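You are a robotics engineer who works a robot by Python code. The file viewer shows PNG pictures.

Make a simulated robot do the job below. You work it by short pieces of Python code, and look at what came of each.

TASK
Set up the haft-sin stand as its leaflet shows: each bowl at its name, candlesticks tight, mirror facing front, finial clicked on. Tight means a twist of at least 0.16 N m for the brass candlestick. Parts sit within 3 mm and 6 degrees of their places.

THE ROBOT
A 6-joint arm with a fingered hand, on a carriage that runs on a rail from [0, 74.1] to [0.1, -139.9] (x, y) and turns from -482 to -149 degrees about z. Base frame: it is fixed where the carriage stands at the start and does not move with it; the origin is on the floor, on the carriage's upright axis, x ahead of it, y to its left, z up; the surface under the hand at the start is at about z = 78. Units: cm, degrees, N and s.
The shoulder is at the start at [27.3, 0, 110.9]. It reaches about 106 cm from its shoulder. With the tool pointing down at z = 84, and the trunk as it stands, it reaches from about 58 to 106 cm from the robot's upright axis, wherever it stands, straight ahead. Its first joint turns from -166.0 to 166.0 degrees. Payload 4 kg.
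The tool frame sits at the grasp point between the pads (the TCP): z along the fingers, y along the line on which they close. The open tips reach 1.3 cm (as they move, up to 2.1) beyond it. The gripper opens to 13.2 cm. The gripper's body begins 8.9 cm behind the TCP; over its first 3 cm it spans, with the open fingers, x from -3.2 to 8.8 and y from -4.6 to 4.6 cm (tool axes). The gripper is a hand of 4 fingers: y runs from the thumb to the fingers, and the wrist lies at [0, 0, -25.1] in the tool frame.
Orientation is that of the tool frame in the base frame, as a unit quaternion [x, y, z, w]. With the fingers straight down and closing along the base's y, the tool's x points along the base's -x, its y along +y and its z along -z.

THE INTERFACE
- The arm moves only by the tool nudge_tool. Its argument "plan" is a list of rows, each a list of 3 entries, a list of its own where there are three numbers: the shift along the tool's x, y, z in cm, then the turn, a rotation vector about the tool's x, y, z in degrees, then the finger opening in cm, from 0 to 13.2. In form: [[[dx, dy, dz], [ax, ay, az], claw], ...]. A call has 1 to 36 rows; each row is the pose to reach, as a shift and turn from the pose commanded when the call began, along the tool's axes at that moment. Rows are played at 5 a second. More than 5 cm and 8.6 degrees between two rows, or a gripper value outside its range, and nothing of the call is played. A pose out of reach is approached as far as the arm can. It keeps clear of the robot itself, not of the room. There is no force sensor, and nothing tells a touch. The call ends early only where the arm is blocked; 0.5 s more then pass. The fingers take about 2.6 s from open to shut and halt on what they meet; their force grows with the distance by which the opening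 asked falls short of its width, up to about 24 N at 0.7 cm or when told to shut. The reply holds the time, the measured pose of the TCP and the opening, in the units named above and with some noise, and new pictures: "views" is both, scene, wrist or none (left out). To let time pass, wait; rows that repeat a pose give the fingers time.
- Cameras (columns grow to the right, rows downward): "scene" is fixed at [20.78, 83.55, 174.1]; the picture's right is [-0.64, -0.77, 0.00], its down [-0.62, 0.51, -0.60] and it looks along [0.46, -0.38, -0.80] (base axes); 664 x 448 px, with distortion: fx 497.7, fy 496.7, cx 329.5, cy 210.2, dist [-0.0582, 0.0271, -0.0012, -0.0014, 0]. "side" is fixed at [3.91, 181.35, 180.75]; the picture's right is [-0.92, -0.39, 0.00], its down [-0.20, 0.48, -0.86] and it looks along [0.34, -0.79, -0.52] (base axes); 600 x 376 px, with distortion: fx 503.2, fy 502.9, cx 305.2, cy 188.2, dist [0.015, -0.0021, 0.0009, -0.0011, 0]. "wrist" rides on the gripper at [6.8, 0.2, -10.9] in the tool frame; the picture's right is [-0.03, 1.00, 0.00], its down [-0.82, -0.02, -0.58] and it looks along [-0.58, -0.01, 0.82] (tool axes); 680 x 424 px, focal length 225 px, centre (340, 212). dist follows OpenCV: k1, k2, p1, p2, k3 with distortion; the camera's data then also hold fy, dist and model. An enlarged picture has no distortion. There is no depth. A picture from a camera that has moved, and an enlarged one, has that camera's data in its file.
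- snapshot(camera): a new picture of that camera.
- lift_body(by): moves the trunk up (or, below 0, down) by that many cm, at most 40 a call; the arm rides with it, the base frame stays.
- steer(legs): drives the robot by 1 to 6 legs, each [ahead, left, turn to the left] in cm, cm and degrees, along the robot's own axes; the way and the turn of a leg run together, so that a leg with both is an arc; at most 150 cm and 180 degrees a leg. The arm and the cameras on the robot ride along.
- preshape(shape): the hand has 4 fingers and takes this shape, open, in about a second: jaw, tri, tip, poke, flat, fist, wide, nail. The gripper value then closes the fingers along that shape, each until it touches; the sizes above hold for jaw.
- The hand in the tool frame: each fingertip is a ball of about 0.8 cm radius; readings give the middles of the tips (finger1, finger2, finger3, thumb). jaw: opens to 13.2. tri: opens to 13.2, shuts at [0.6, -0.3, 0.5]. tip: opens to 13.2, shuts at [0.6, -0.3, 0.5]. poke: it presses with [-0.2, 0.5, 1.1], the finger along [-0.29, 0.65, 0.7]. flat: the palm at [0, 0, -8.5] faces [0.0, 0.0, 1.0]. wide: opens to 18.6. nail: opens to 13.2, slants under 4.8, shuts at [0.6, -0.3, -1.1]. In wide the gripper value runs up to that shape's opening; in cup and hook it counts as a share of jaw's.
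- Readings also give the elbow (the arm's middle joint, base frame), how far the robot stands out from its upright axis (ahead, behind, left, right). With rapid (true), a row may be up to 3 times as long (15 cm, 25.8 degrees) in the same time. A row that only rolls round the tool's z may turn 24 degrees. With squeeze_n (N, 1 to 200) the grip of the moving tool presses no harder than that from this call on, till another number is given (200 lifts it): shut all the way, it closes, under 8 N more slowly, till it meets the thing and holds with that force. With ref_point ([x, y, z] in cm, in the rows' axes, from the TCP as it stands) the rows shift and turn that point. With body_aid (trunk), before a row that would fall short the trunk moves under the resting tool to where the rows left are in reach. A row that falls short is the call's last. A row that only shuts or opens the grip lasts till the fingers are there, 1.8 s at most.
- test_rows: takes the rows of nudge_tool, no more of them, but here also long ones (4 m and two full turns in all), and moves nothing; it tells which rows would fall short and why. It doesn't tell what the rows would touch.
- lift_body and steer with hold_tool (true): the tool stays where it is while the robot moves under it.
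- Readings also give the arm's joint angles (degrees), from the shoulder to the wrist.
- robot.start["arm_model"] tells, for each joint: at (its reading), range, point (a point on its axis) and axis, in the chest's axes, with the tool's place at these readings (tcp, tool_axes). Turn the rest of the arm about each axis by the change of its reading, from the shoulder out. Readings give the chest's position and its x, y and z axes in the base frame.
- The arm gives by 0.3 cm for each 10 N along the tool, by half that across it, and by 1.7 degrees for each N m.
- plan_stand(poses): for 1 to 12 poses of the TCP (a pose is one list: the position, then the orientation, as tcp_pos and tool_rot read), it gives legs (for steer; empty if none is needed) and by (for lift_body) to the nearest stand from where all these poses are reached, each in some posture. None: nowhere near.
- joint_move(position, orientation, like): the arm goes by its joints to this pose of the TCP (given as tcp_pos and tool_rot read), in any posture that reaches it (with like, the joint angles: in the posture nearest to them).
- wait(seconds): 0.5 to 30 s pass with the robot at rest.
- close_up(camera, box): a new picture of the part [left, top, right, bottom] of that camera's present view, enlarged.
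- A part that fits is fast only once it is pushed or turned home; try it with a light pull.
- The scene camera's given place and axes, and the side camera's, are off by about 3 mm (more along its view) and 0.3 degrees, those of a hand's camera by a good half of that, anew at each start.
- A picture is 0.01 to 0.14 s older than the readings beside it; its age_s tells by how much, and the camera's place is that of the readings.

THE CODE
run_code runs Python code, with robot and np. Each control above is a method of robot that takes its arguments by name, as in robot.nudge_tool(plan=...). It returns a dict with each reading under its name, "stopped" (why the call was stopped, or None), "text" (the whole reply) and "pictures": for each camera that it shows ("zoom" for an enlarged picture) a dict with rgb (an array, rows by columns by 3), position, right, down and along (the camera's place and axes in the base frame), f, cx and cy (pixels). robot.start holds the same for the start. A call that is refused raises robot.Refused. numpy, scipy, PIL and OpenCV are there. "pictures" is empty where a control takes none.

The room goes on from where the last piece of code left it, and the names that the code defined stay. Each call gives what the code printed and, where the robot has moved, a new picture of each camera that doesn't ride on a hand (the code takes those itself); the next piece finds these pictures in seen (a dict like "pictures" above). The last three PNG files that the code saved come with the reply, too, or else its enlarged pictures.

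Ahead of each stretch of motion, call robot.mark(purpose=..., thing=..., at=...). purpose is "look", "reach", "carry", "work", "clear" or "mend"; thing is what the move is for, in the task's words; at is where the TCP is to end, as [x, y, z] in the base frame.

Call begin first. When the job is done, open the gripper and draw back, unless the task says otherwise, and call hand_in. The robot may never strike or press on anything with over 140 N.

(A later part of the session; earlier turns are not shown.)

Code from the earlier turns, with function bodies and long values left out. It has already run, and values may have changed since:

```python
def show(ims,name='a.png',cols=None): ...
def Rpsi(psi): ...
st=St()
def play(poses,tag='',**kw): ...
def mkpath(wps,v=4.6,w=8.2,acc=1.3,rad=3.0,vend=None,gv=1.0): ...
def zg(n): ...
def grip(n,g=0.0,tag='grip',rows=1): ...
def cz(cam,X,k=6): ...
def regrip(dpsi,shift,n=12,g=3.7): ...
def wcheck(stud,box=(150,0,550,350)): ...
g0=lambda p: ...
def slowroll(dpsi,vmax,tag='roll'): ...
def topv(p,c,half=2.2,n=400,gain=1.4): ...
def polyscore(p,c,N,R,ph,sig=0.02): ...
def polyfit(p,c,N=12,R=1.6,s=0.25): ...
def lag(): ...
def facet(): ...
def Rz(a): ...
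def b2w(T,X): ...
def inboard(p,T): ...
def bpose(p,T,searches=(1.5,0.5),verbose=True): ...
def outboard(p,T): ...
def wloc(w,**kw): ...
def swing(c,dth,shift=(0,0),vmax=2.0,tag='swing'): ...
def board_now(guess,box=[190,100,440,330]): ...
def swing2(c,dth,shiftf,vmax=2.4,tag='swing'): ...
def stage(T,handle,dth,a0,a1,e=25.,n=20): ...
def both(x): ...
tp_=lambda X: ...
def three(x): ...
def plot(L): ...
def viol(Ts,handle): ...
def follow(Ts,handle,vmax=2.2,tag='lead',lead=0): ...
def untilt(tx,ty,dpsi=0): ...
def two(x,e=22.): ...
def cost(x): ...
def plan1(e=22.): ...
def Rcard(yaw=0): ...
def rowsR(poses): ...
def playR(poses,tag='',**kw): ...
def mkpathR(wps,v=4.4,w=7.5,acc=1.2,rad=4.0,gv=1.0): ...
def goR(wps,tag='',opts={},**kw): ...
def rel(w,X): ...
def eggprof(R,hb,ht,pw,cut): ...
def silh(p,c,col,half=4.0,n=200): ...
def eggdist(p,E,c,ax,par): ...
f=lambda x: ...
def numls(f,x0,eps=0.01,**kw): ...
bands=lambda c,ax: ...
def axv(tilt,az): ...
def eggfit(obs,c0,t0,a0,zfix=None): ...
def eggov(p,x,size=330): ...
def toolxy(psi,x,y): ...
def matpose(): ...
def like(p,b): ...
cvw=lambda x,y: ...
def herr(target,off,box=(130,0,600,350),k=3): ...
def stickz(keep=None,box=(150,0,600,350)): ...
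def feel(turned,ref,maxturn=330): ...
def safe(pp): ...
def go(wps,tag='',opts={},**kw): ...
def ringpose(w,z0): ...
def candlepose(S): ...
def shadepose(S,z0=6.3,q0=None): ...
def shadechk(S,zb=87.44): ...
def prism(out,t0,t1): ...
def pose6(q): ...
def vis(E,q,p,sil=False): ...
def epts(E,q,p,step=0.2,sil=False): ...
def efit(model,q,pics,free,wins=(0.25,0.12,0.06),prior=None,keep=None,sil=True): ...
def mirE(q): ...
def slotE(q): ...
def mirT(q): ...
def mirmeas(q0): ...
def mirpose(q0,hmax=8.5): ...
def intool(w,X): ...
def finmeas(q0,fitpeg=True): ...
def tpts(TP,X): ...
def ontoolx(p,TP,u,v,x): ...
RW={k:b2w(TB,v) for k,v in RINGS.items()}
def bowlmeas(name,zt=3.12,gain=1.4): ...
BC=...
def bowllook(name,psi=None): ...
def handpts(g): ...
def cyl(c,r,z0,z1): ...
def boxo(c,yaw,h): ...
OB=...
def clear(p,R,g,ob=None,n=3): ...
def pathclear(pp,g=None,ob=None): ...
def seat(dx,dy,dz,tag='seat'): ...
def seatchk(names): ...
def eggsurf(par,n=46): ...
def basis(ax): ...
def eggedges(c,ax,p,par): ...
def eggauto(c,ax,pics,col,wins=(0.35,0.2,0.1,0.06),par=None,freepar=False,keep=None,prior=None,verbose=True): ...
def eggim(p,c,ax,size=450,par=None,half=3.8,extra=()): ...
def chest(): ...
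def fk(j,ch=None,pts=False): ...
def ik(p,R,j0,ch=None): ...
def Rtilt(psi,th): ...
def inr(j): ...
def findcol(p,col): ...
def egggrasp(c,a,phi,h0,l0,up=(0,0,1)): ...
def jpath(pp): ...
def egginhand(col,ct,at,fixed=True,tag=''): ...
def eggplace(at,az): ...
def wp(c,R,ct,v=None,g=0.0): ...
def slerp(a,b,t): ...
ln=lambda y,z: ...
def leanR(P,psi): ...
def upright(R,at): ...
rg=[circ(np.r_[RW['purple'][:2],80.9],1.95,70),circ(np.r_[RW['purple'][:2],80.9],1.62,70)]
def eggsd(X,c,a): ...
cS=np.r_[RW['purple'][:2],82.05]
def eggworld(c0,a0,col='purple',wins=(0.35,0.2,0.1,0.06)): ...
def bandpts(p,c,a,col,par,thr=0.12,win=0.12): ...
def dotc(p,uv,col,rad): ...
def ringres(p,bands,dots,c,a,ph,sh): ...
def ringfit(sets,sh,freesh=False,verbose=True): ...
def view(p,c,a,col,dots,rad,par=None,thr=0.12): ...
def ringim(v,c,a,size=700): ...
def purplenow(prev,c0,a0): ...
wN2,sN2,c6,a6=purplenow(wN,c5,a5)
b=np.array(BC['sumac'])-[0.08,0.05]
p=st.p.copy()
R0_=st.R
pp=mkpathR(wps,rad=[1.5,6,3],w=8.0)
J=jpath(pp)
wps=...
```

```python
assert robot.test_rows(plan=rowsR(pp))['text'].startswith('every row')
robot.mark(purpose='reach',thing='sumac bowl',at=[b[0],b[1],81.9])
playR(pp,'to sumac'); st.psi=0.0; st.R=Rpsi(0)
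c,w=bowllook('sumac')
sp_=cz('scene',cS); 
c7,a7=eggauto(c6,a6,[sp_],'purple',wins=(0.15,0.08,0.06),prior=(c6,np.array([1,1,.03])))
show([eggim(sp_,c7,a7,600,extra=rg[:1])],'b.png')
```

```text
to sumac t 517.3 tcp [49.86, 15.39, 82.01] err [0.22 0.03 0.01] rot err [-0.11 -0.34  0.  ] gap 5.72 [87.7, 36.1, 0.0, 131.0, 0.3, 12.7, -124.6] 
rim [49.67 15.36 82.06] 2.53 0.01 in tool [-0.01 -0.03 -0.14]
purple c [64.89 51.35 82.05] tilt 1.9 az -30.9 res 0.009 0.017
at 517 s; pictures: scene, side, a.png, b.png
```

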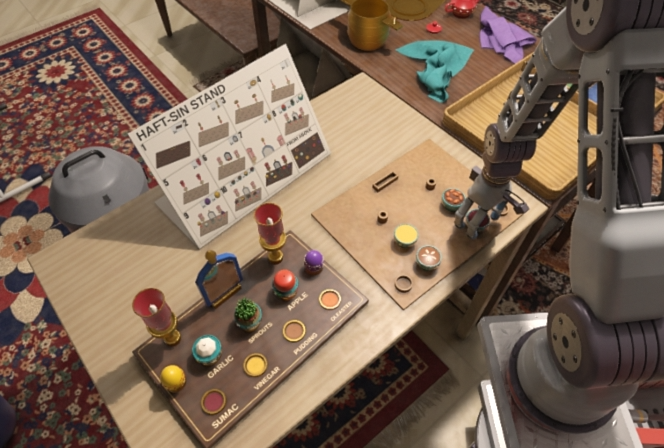

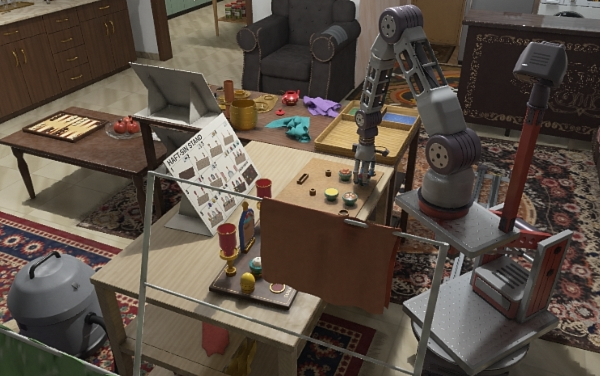

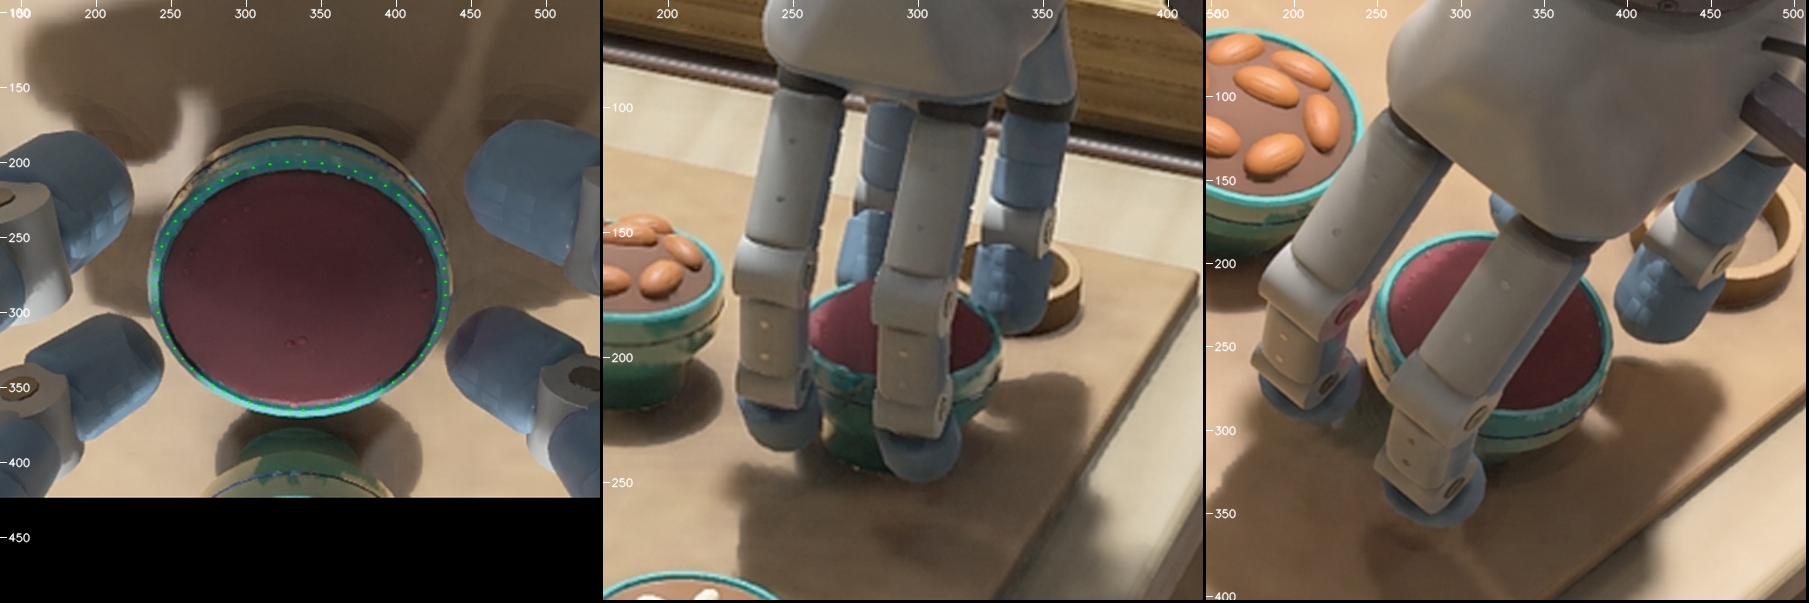

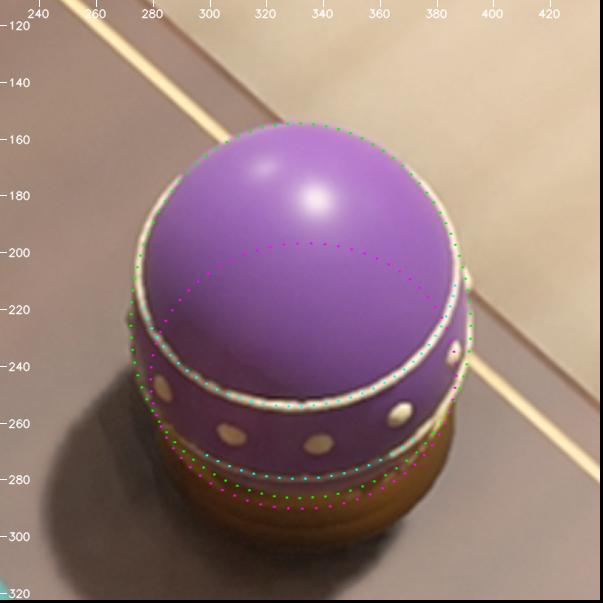

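```python
grip(8)
def carrybowl(name,via=None):
    R_=RW[name]; p=st.p.copy()
    wps=[(p[0],p[1],88.3,0,0,2.0)]+([via] if via else [])+[(R_[0]-0.05,R_[1]-0.03,87.5,4.4,0,3.8),(R_[0]-0.05,R_[1]-0.03,83.9,4.4,0,1.4)]
    kw=dict(rad=[2.5]+([8] if via else [])+[2.2],acc=0.9)
    pp=mkpath(wps,**kw); pc=pathclear(pp,3.9); print(pc); assert pc[0][0]>1.0
    robot.mark(purpose='carry',thing=name+' bowl',at=[R_[0],R_[1],82.9])
    go(wps,'carry '+name,**kw); print(st.last['fingertips'])
    return bowlmeas(name,3.16)
c,tp,zb,s,w=carrybowl('sumac')
```

```text
grip t 519.0 tcp [49.84 15.4  82.  ] err [0.2  0.04 0.  ] dpsi 0.00 tilt [ 0.34 -0.11] gap 4.0 j7 -124.6 
[[1.8, 2.64, 0.5], [-1.8, 2.59, 0.51], [-1.78, -2.82, 0.51], [1.9, -2.85, 0.49]]
[(2.91, 'garlicB'), (3.06, 'eggY'), (3.4, 'garlic'), (4.73, 'sprouts')]
carry sumac t 524.5 tcp [54.49 83.85 83.82] err [ 0.151  0.217 -0.08 ] dpsi 0.30 tilt [-0.23 -0.01] gap 3.93 j7 -44.9 
[[1.77, 2.55, 0.44], [-1.8, 2.59, 0.51], [-1.78, -2.82, 0.51], [1.95, -2.79, 0.53]]
bloc n 22 d [-0.024  0.012  0.086  0.031  0.069 -0.001] sd [0.014 0.015 0.02 ] rms 0.005
tcp [54.31 83.78 83.8 ] bottom 80.64 rim [54.42 83.64 83.94] 2.54 0.007 rel ring [ 0.03 -0.02] in tool [-0.09 -0.15 -0.14]
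at 524 s; pictures: scene, side, a.png
```

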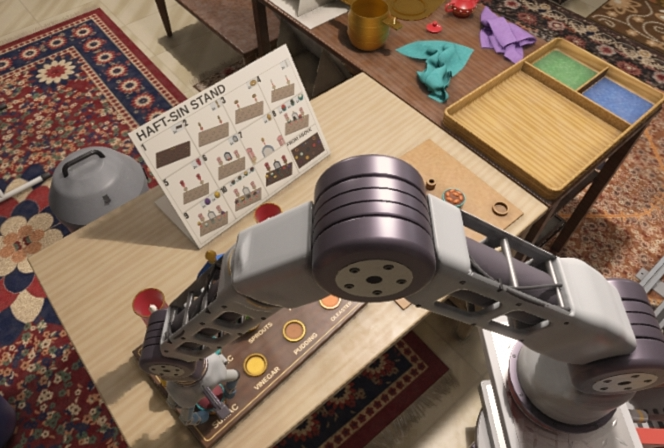

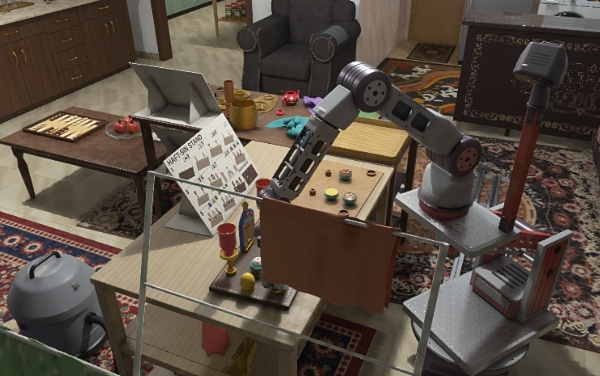

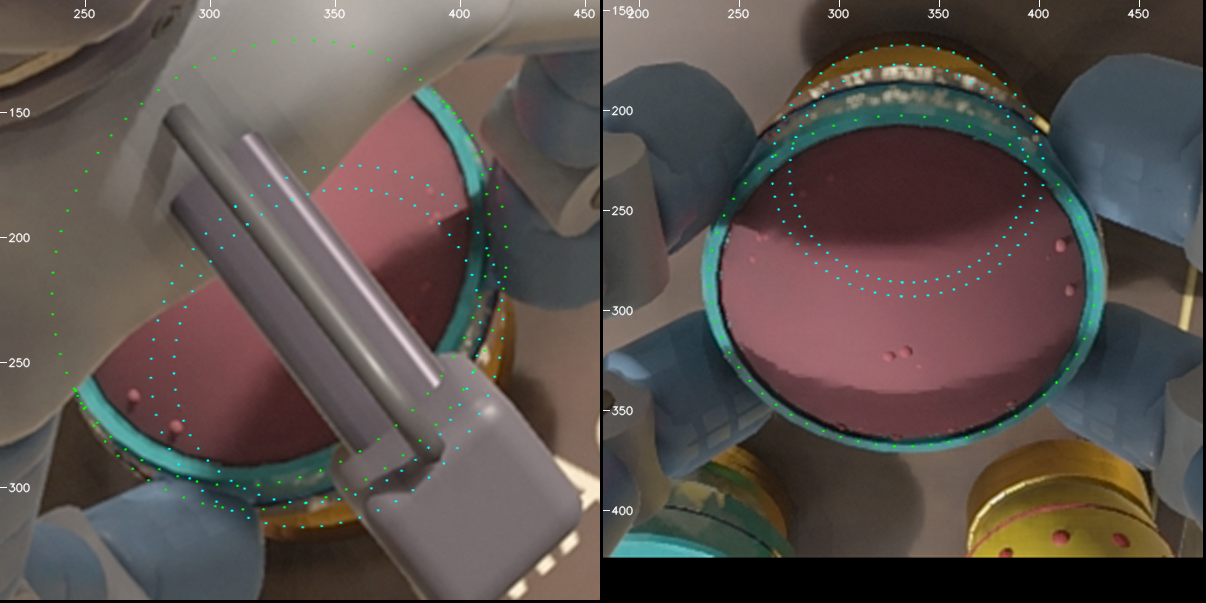

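```python
seat(-0.02,0.0,0.95)
c,tp,zb,s,w=bowlmeas('sumac',3.16)
```

```text
seat t 525.7 tcp [54.41 83.63 82.99] err [ 0.091 -0.003  0.04 ] dpsi 0.30 tilt [-0.11 -0.  ] gap 3.88 j7 -44.8 
bloc n 22 d [-0.016 -0.003  0.011  0.018 -0.02   0.083] sd [0.012 0.014 0.018] rms 0.004
tcp [54.24 83.7  82.98] bottom 79.82 rim [54.35 83.6  83.12] 2.54 0.008 rel ring [-0.04 -0.07] in tool [-0.1  -0.11 -0.14]
at 526 s; pictures: scene, side, a.png
```

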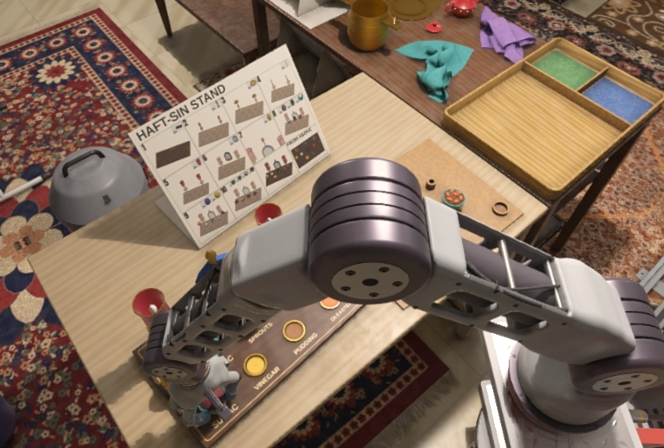

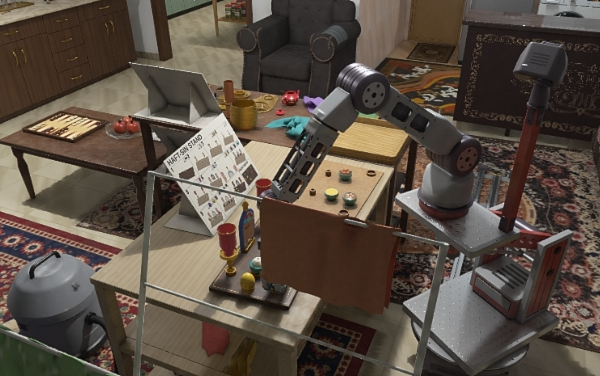

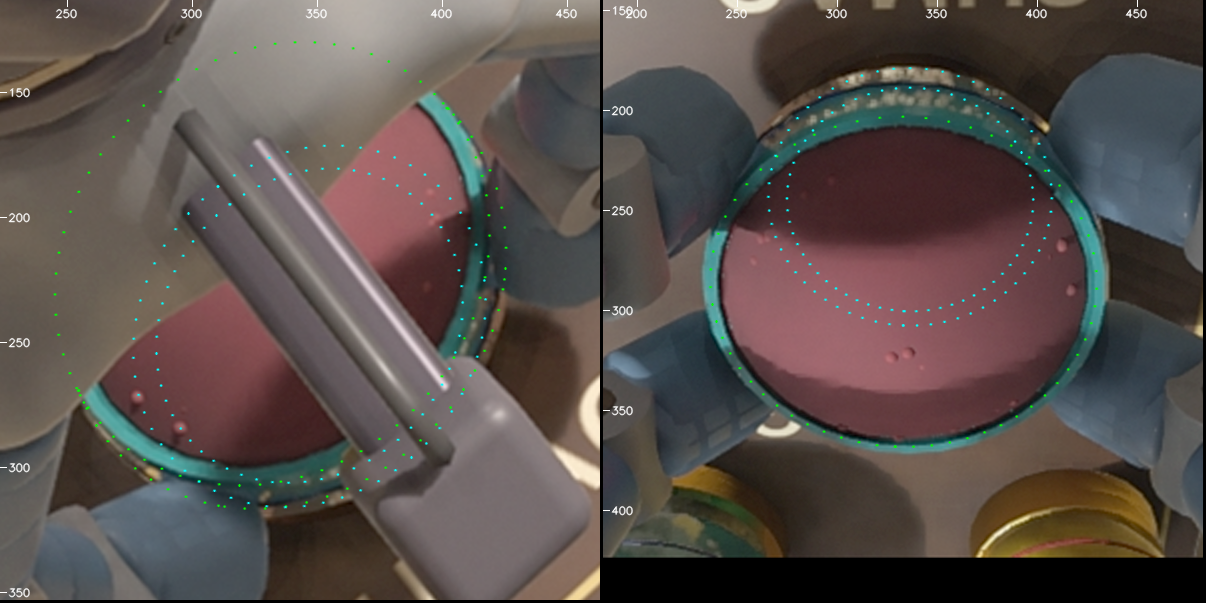

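```python
def nextbowl(prev,name,via=None):
    robot.mark(purpose='clear',thing=prev+' bowl',at=[st.p[0],st.p[1],88])
    play([(st.p,st.psi,5.7)],'open')
    OB[prev]=cyl(RW[prev],2.7,79,83.6)
    b=np.array(BC[name])-[0.08,0.05]; p=st.p.copy()
    wps=[(p[0],p[1],88.8,None,5.7,2.6)]+([via] if via else [])+[(b[0],b[1],88,0,5.7),(b[0],b[1],81.95,0,5.7,2.0)]
    kw=dict(rad=[2.0]+([6] if via else [])+[2.2]); pp=mkpath(wps,**kw); pc=pathclear(pp[2:]); print(pc); assert pc[0][0]>0.4
    robot.mark(purpose='reach',thing=name+' bowl',at=[b[0],b[1],81.95])
    go(wps,'to '+name,**kw)
    o=bowllook(name); show(seatchk([prev]),'b.png'); return o
c,w=nextbowl('sumac','vinegar')
```

```text
open t 527.1 tcp [54.41 83.7  82.82] err [ 0.091  0.067 -0.13 ] dpsi 0.30 tilt [-0.23 -0.01] gap 5.74 j7 -44.9 
[(3.35, 'sprouts'), (3.56, 'apple'), (3.62, 'sumac'), (3.92, 'eggY')]
to vinegar t 531.1 tcp [57.68 30.97 81.86] err [ 0.33  0.03 -0.09] dpsi 0.11 tilt [ 0.   -0.23] gap 5.74 j7 -98.7 
rim [57.33 30.98 82.06] 2.46 0.005 in tool [ 0.05  0.02 -0.19]
sumac rim rel ring [-0.05 -0.08] 2.55 0.005
at 531 s; pictures: scene, side, a.png, b.png
```

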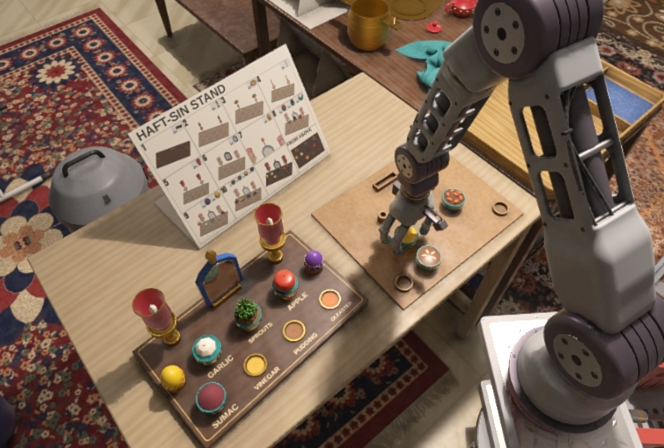

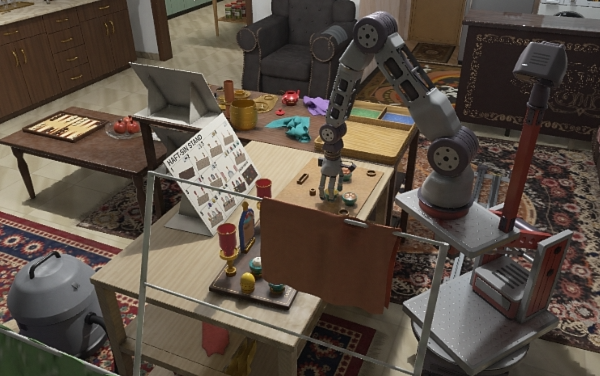

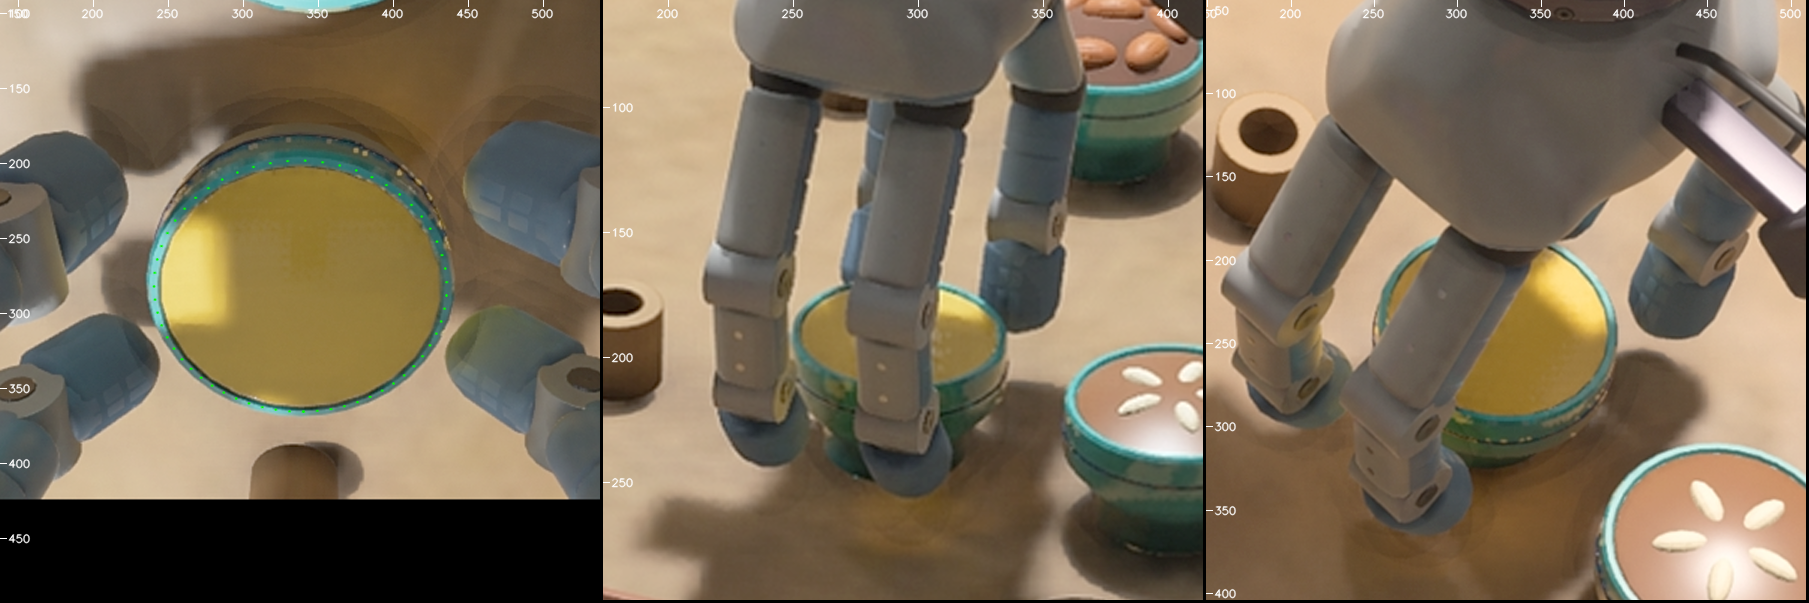

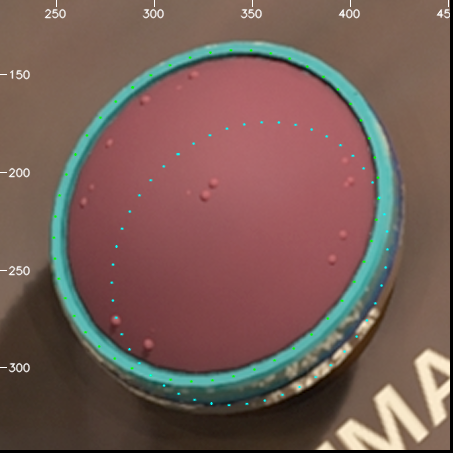

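```python
grip(8)
c,tp,zb,s,w=carrybowl('vinegar')
```

```text
grip t 532.4 tcp [57.64 30.99 81.85] err [ 0.29  0.05 -0.1 ] dpsi 0.11 tilt [ 0.   -0.23] gap 4.04 j7 -98.6 
[[1.8, 2.65, 0.46], [-1.87, 2.55, 0.52], [-1.83, -2.73, 0.49], [1.92, -2.85, 0.42]]
[(2.92, 'garlicB'), (2.92, 'sproutsB'), (2.96, 'sumac'), (3.06, 'sprouts')]
carry vinegar t 536.4 tcp [55.23 73.74 83.91] err [0.119 0.087 0.01 ] dpsi -0.16 tilt [-0.1  -0.35] gap 3.95 j7 -51.8 
[[1.8, 2.65, 0.46], [-1.87, 2.55, 0.52], [-1.83, -2.73, 0.49], [1.96, -2.68, 0.53]]
bloc n 27 d [0.04  0.074 0.099 0.017 0.056 0.016] sd [0.011 0.015 0.01 ] rms 0.004
tcp [55.13 73.72 83.88] bottom 80.72 rim [55.17 73.63 84.02] 2.49 0.005 rel ring [ 0.01 -0.06] in tool [-0.04 -0.1  -0.14]
at 536 s; pictures: scene, side, a.png
```

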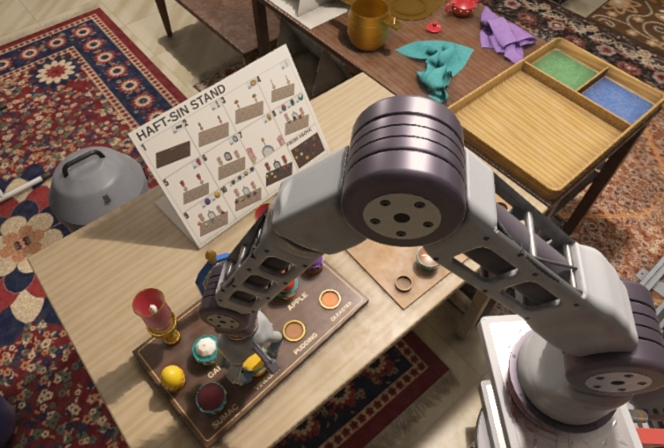

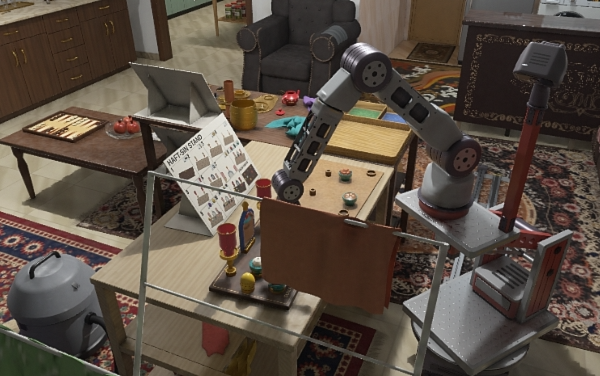

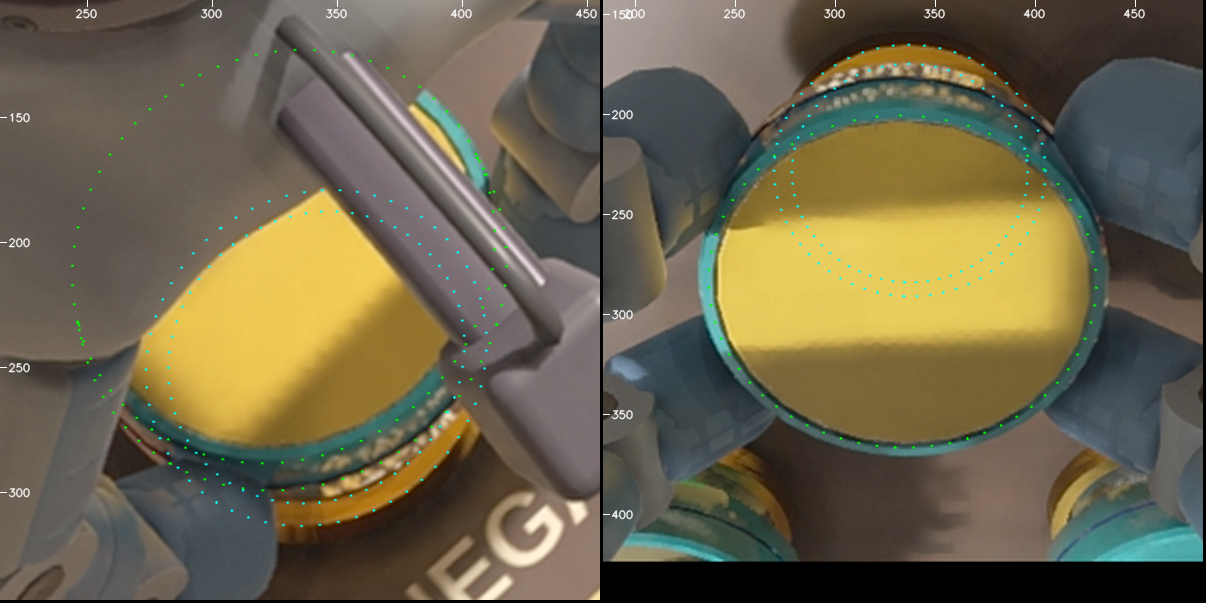

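```python
seat(-0.01,0.04,1.05)
c,tp,zb,s,w=bowlmeas('vinegar',3.12)
```

```text
seat t 537.6 tcp [55.06 73.72 82.84] err [-0.041  0.027 -0.01 ] dpsi -0.16 tilt [-0.1  -0.35] gap 3.9 j7 -51.7 
bloc n 26 d [ 0.02  -0.017  0.066  0.096  0.117  0.029] sd [0.011 0.015 0.01 ] rms 0.004
tcp [55.03 73.72 82.89] bottom 79.77 rim [55.04 73.63 83.07] 2.47 0.009 rel ring [-0.12 -0.05] in tool [-0.01 -0.09 -0.18]
at 538 s; pictures: scene, side, a.png
```

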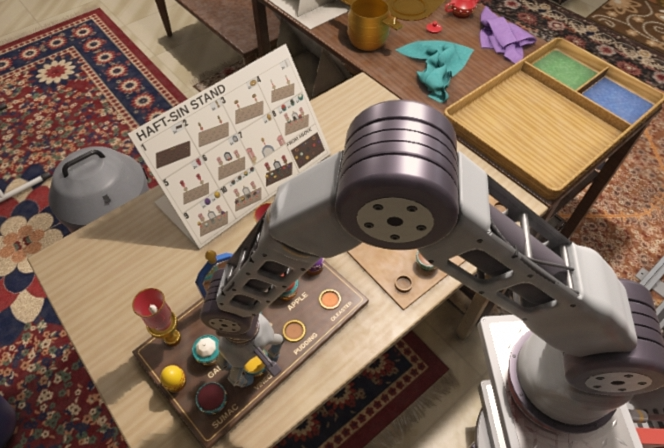

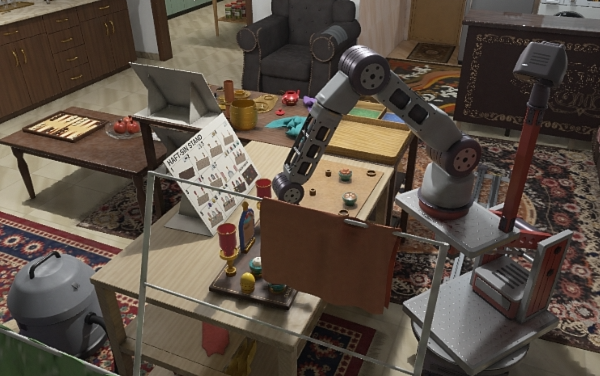

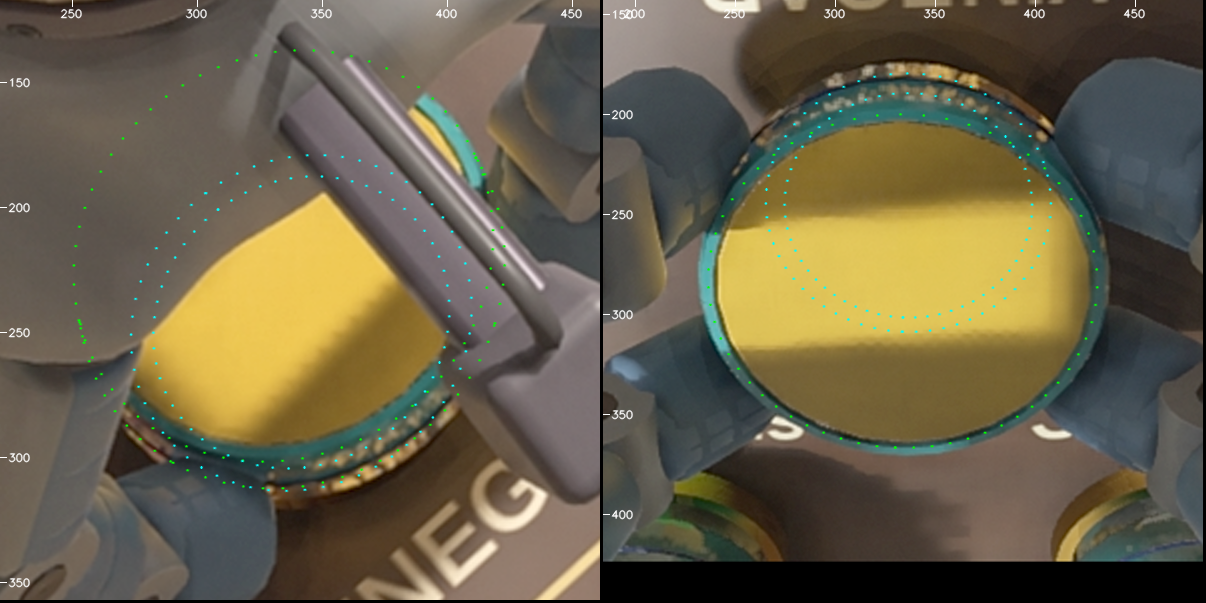

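```python
c,w=nextbowl('vinegar','pudding')
```

```text
open t 539.0 tcp [55.06 73.72 82.86] err [-0.041  0.027  0.01 ] dpsi -0.16 tilt [-0.11 -0.23] gap 5.68 j7 -51.7 
[(3.2, 'sprouts'), (3.51, 'vinegar'), (4.39, 'garlic'), (5.16, 'apple')]
to pudding t 542.7 tcp [50.22 31.31 81.93] err [ 0.26 -0.04 -0.02] dpsi 0.34 tilt [-0.23 -0.12] gap 5.68 j7 -100.9 
rim [50.1  31.16 82.06] 2.53 0.005 in tool [ 0.06  0.08 -0.11]
vinegar rim rel ring [-0.14 -0.03] 2.47 0.005
at 543 s; pictures: scene, side, a.png, b.png
```

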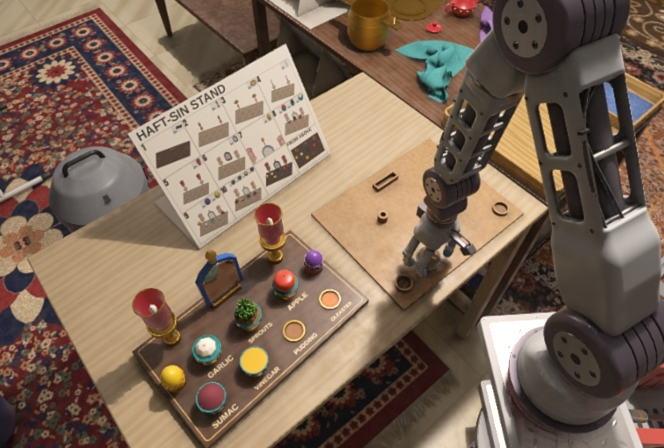

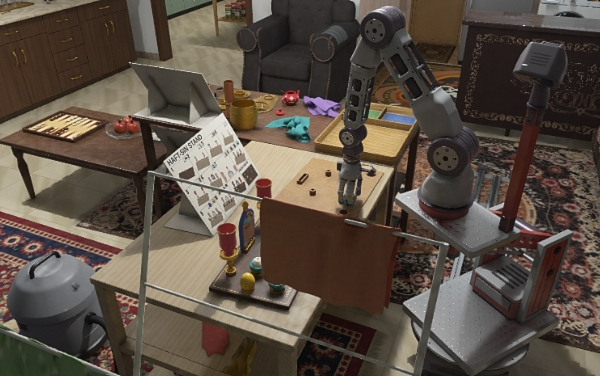

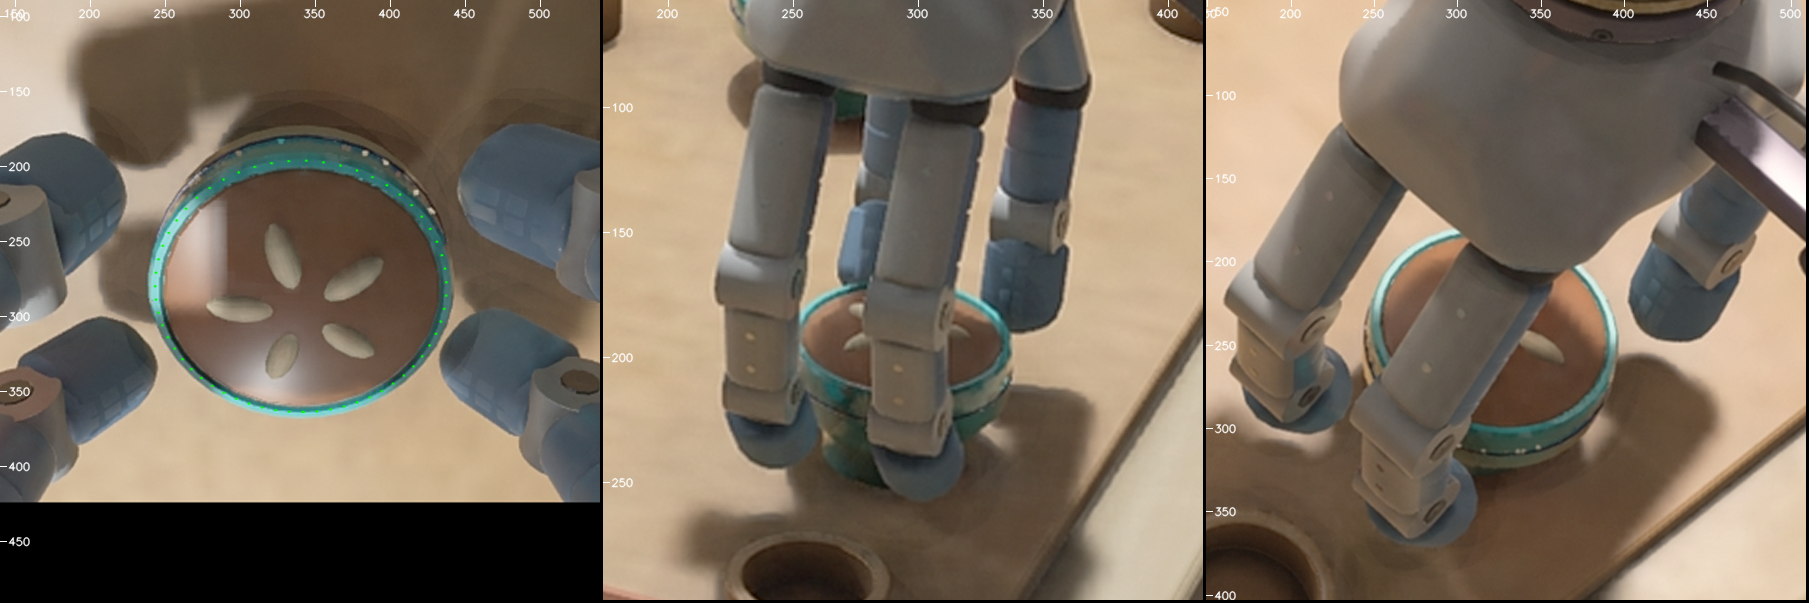

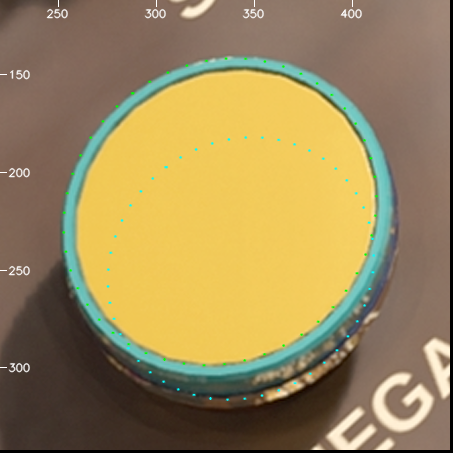

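```python
grip(8)
c,tp,zb,s,w=carrybowl('pudding')
```

```text
grip t 544.1 tcp [50.22 31.31 81.92] err [ 0.26 -0.04 -0.03] dpsi 0.34 tilt [-0.23 -0.12] gap 3.96 j7 -100.8 
[[1.83, 2.72, 0.53], [-1.84, 2.58, 0.56], [-1.81, -2.76, 0.55], [1.88, -2.65, 0.59]]
[(2.9, 'apple'), (2.9, 'appleB'), (2.92, 'sproutsB'), (2.96, 'vinegar')]
carry pudding t 547.7 tcp [55.99 63.61 83.75] err [ 0.1   -0.065 -0.15 ] dpsi -0.16 tilt [ 0.01 -0.23] gap 3.87 j7 -61.1 
[[1.83, 2.72, 0.53], [-1.84, 2.58, 0.56], [-1.81, -2.76, 0.55], [1.88, -2.65, 0.59]]
bloc n 28 d [ 0.102  0.089 -0.021 -0.016  0.054  0.067] sd [0.013 0.015 0.01 ] rms 0.004
tcp [55.91 63.65 83.85] bottom 80.69 rim [55.89 63.56 83.99] 2.55 0.01 rel ring [-0.05 -0.15] in tool [ 0.03 -0.09 -0.14]
at 548 s; pictures: scene, side, a.png
```

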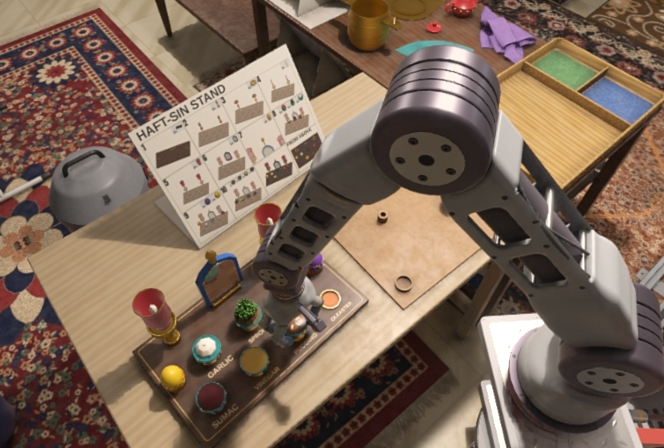

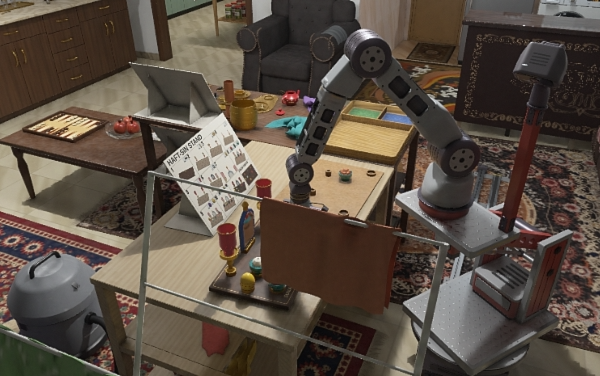

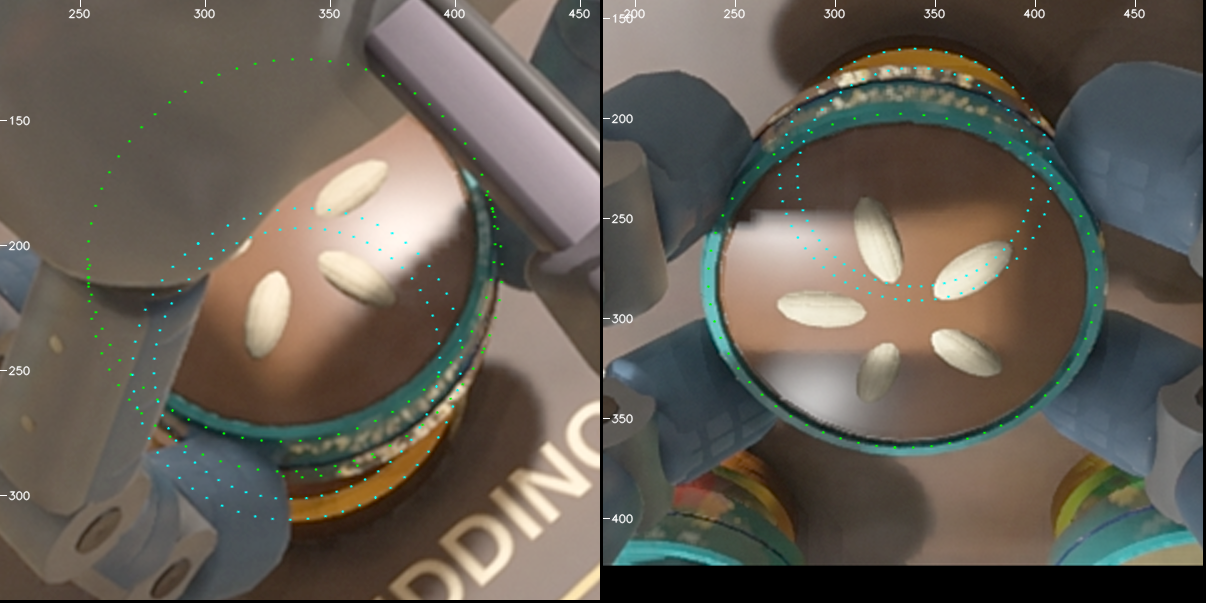

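```python
seat(0.06,0.11,1.02)
c,tp,zb,s,w=bowlmeas('pudding',3.16)
```

```text
seat t 548.9 tcp [56.03 63.9  82.92] err [0.08  0.115 0.04 ] dpsi -0.16 tilt [ 0.01 -0.23] gap 3.87 j7 -61.0 
bloc n 26 d [0.048 0.041 0.02  0.009 0.068 0.025] sd [0.012 0.014 0.01 ] rms 0.004
tcp [55.95 63.81 82.96] bottom 79.80 rim [55.94 63.71 83.1 ] 2.55 0.01 rel ring [-0.  0.] in tool [ 0.02 -0.1  -0.14]
at 549 s; pictures: scene, side, a.png
```

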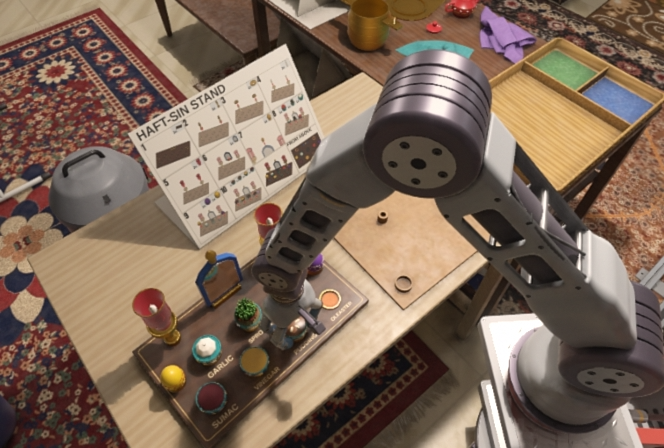

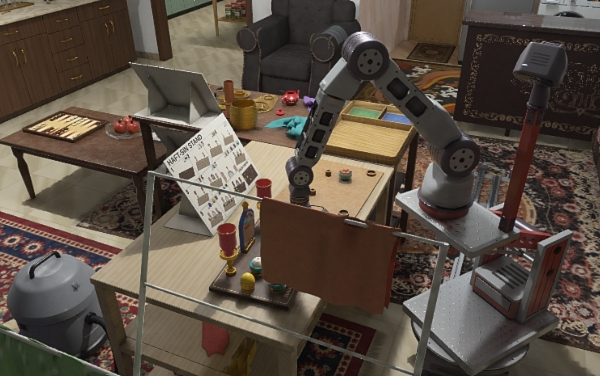

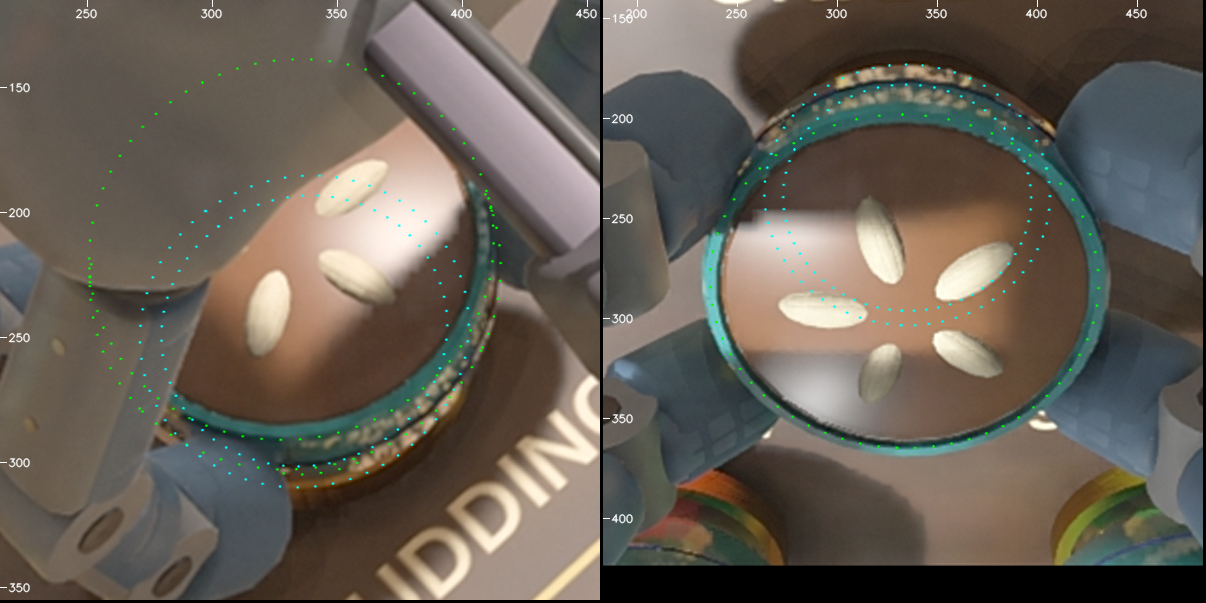

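```python
c,w=nextbowl('pudding','oleaster')
```

```text
open t 550.2 tcp [56.   63.79 82.85] err [ 0.05   0.005 -0.03 ] dpsi -0.16 tilt [ 0.01 -0.23] gap 5.76 j7 -61.0 
[(3.05, 'apple'), (3.22, 'sprouts'), (3.63, 'pudding'), (4.32, 'eggP')]
to oleaster t 554.0 tcp [57.4  15.15 82.04] err [0.04 0.07 0.09] dpsi -0.11 tilt [-0.11 -0.11] gap 5.76 j7 -119.0 
rim [57.45 15.04 82.06] 2.51 0.01 in tool [-0.08 -0.13 -0.24]
pudding rim rel ring [-0.04  0.01] 2.57 0.005
at 554 s; pictures: scene, side, a.png, b.png
```

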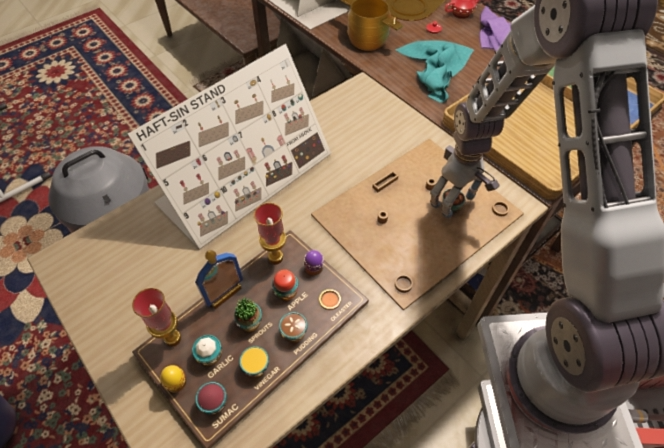

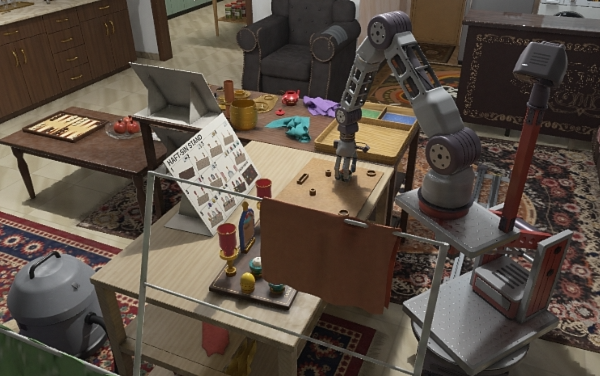

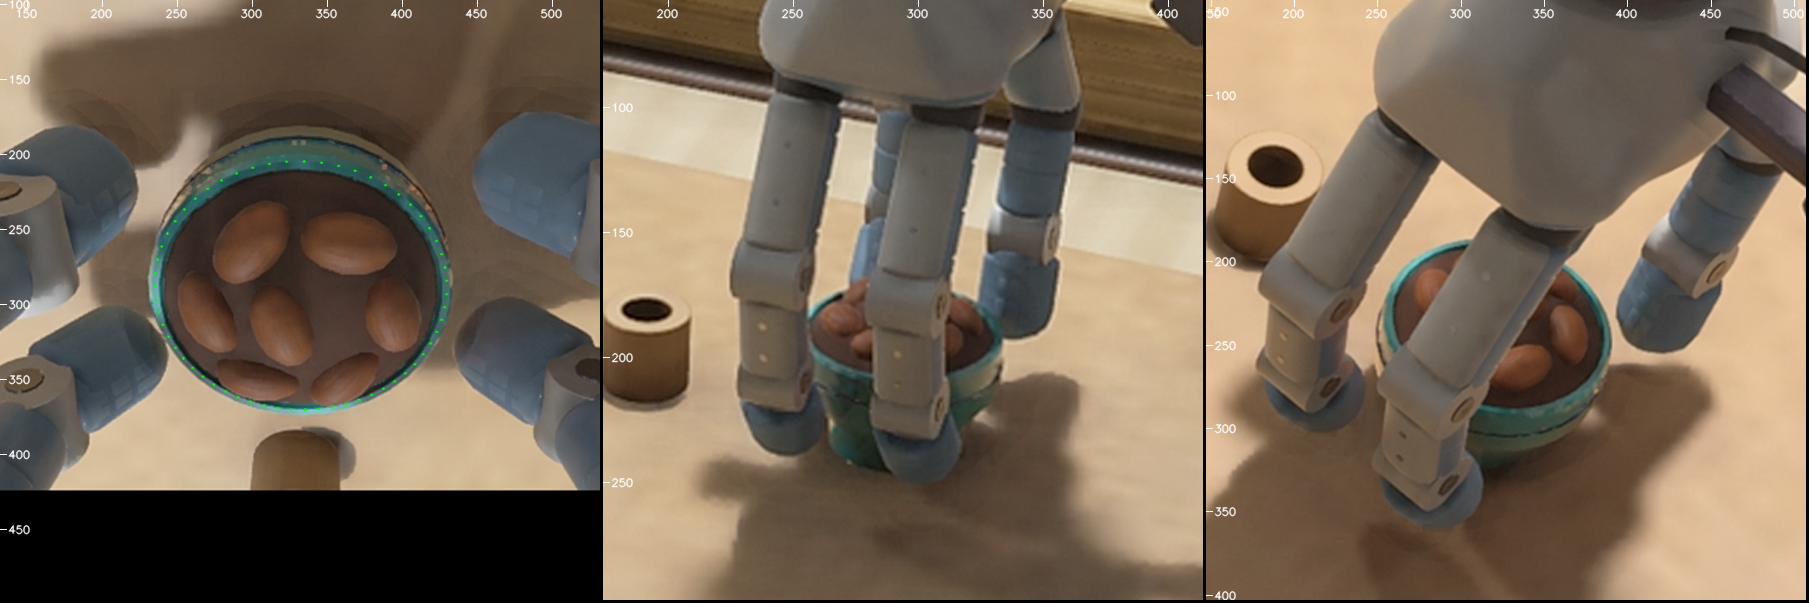

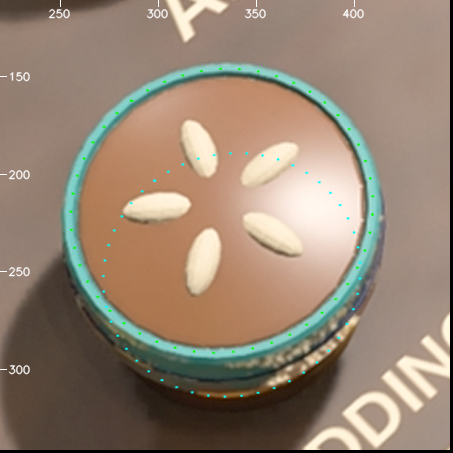

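```python
grip(8)
c,tp,zb,s,w=carrybowl('oleaster')
```

```text
grip t 555.4 tcp [57.41 15.19 82.05] err [0.05 0.11 0.1 ] dpsi -0.11 tilt [-0.11 -0.11] gap 3.78 j7 -118.9 
[[1.79, 2.61, 0.52], [-1.79, 2.75, 0.47], [-1.83, -2.8, 0.53], [1.75, -2.67, 0.48]]
[(2.9, 'apple'), (2.92, 'appleB'), (2.95, 'pudding'), (3.06, 'eggP')]
carry oleaster t 559.2 tcp [56.83 53.63 83.83] err [ 0.168 -0.077 -0.07 ] dpsi -0.04 tilt [ 0.23 -0.11] gap 3.88 j7 -73.5 
[[1.79, 2.61, 0.52], [-1.79, 2.75, 0.47], [-1.81, -2.76, 0.51], [1.92, -2.65, 0.56]]
bloc n 20 d [ 0.042  0.111  0.117 -0.005  0.007  0.092] sd [0.013 0.014 0.017] rms 0.005
tcp [56.77 53.65 83.86] bottom 80.70 rim [56.94 53.63 84.  ] 2.54 0.011 rel ring [ 0.23 -0.1 ] in tool [-0.17 -0.03 -0.14]
at 559 s; pictures: scene, side, a.png
```

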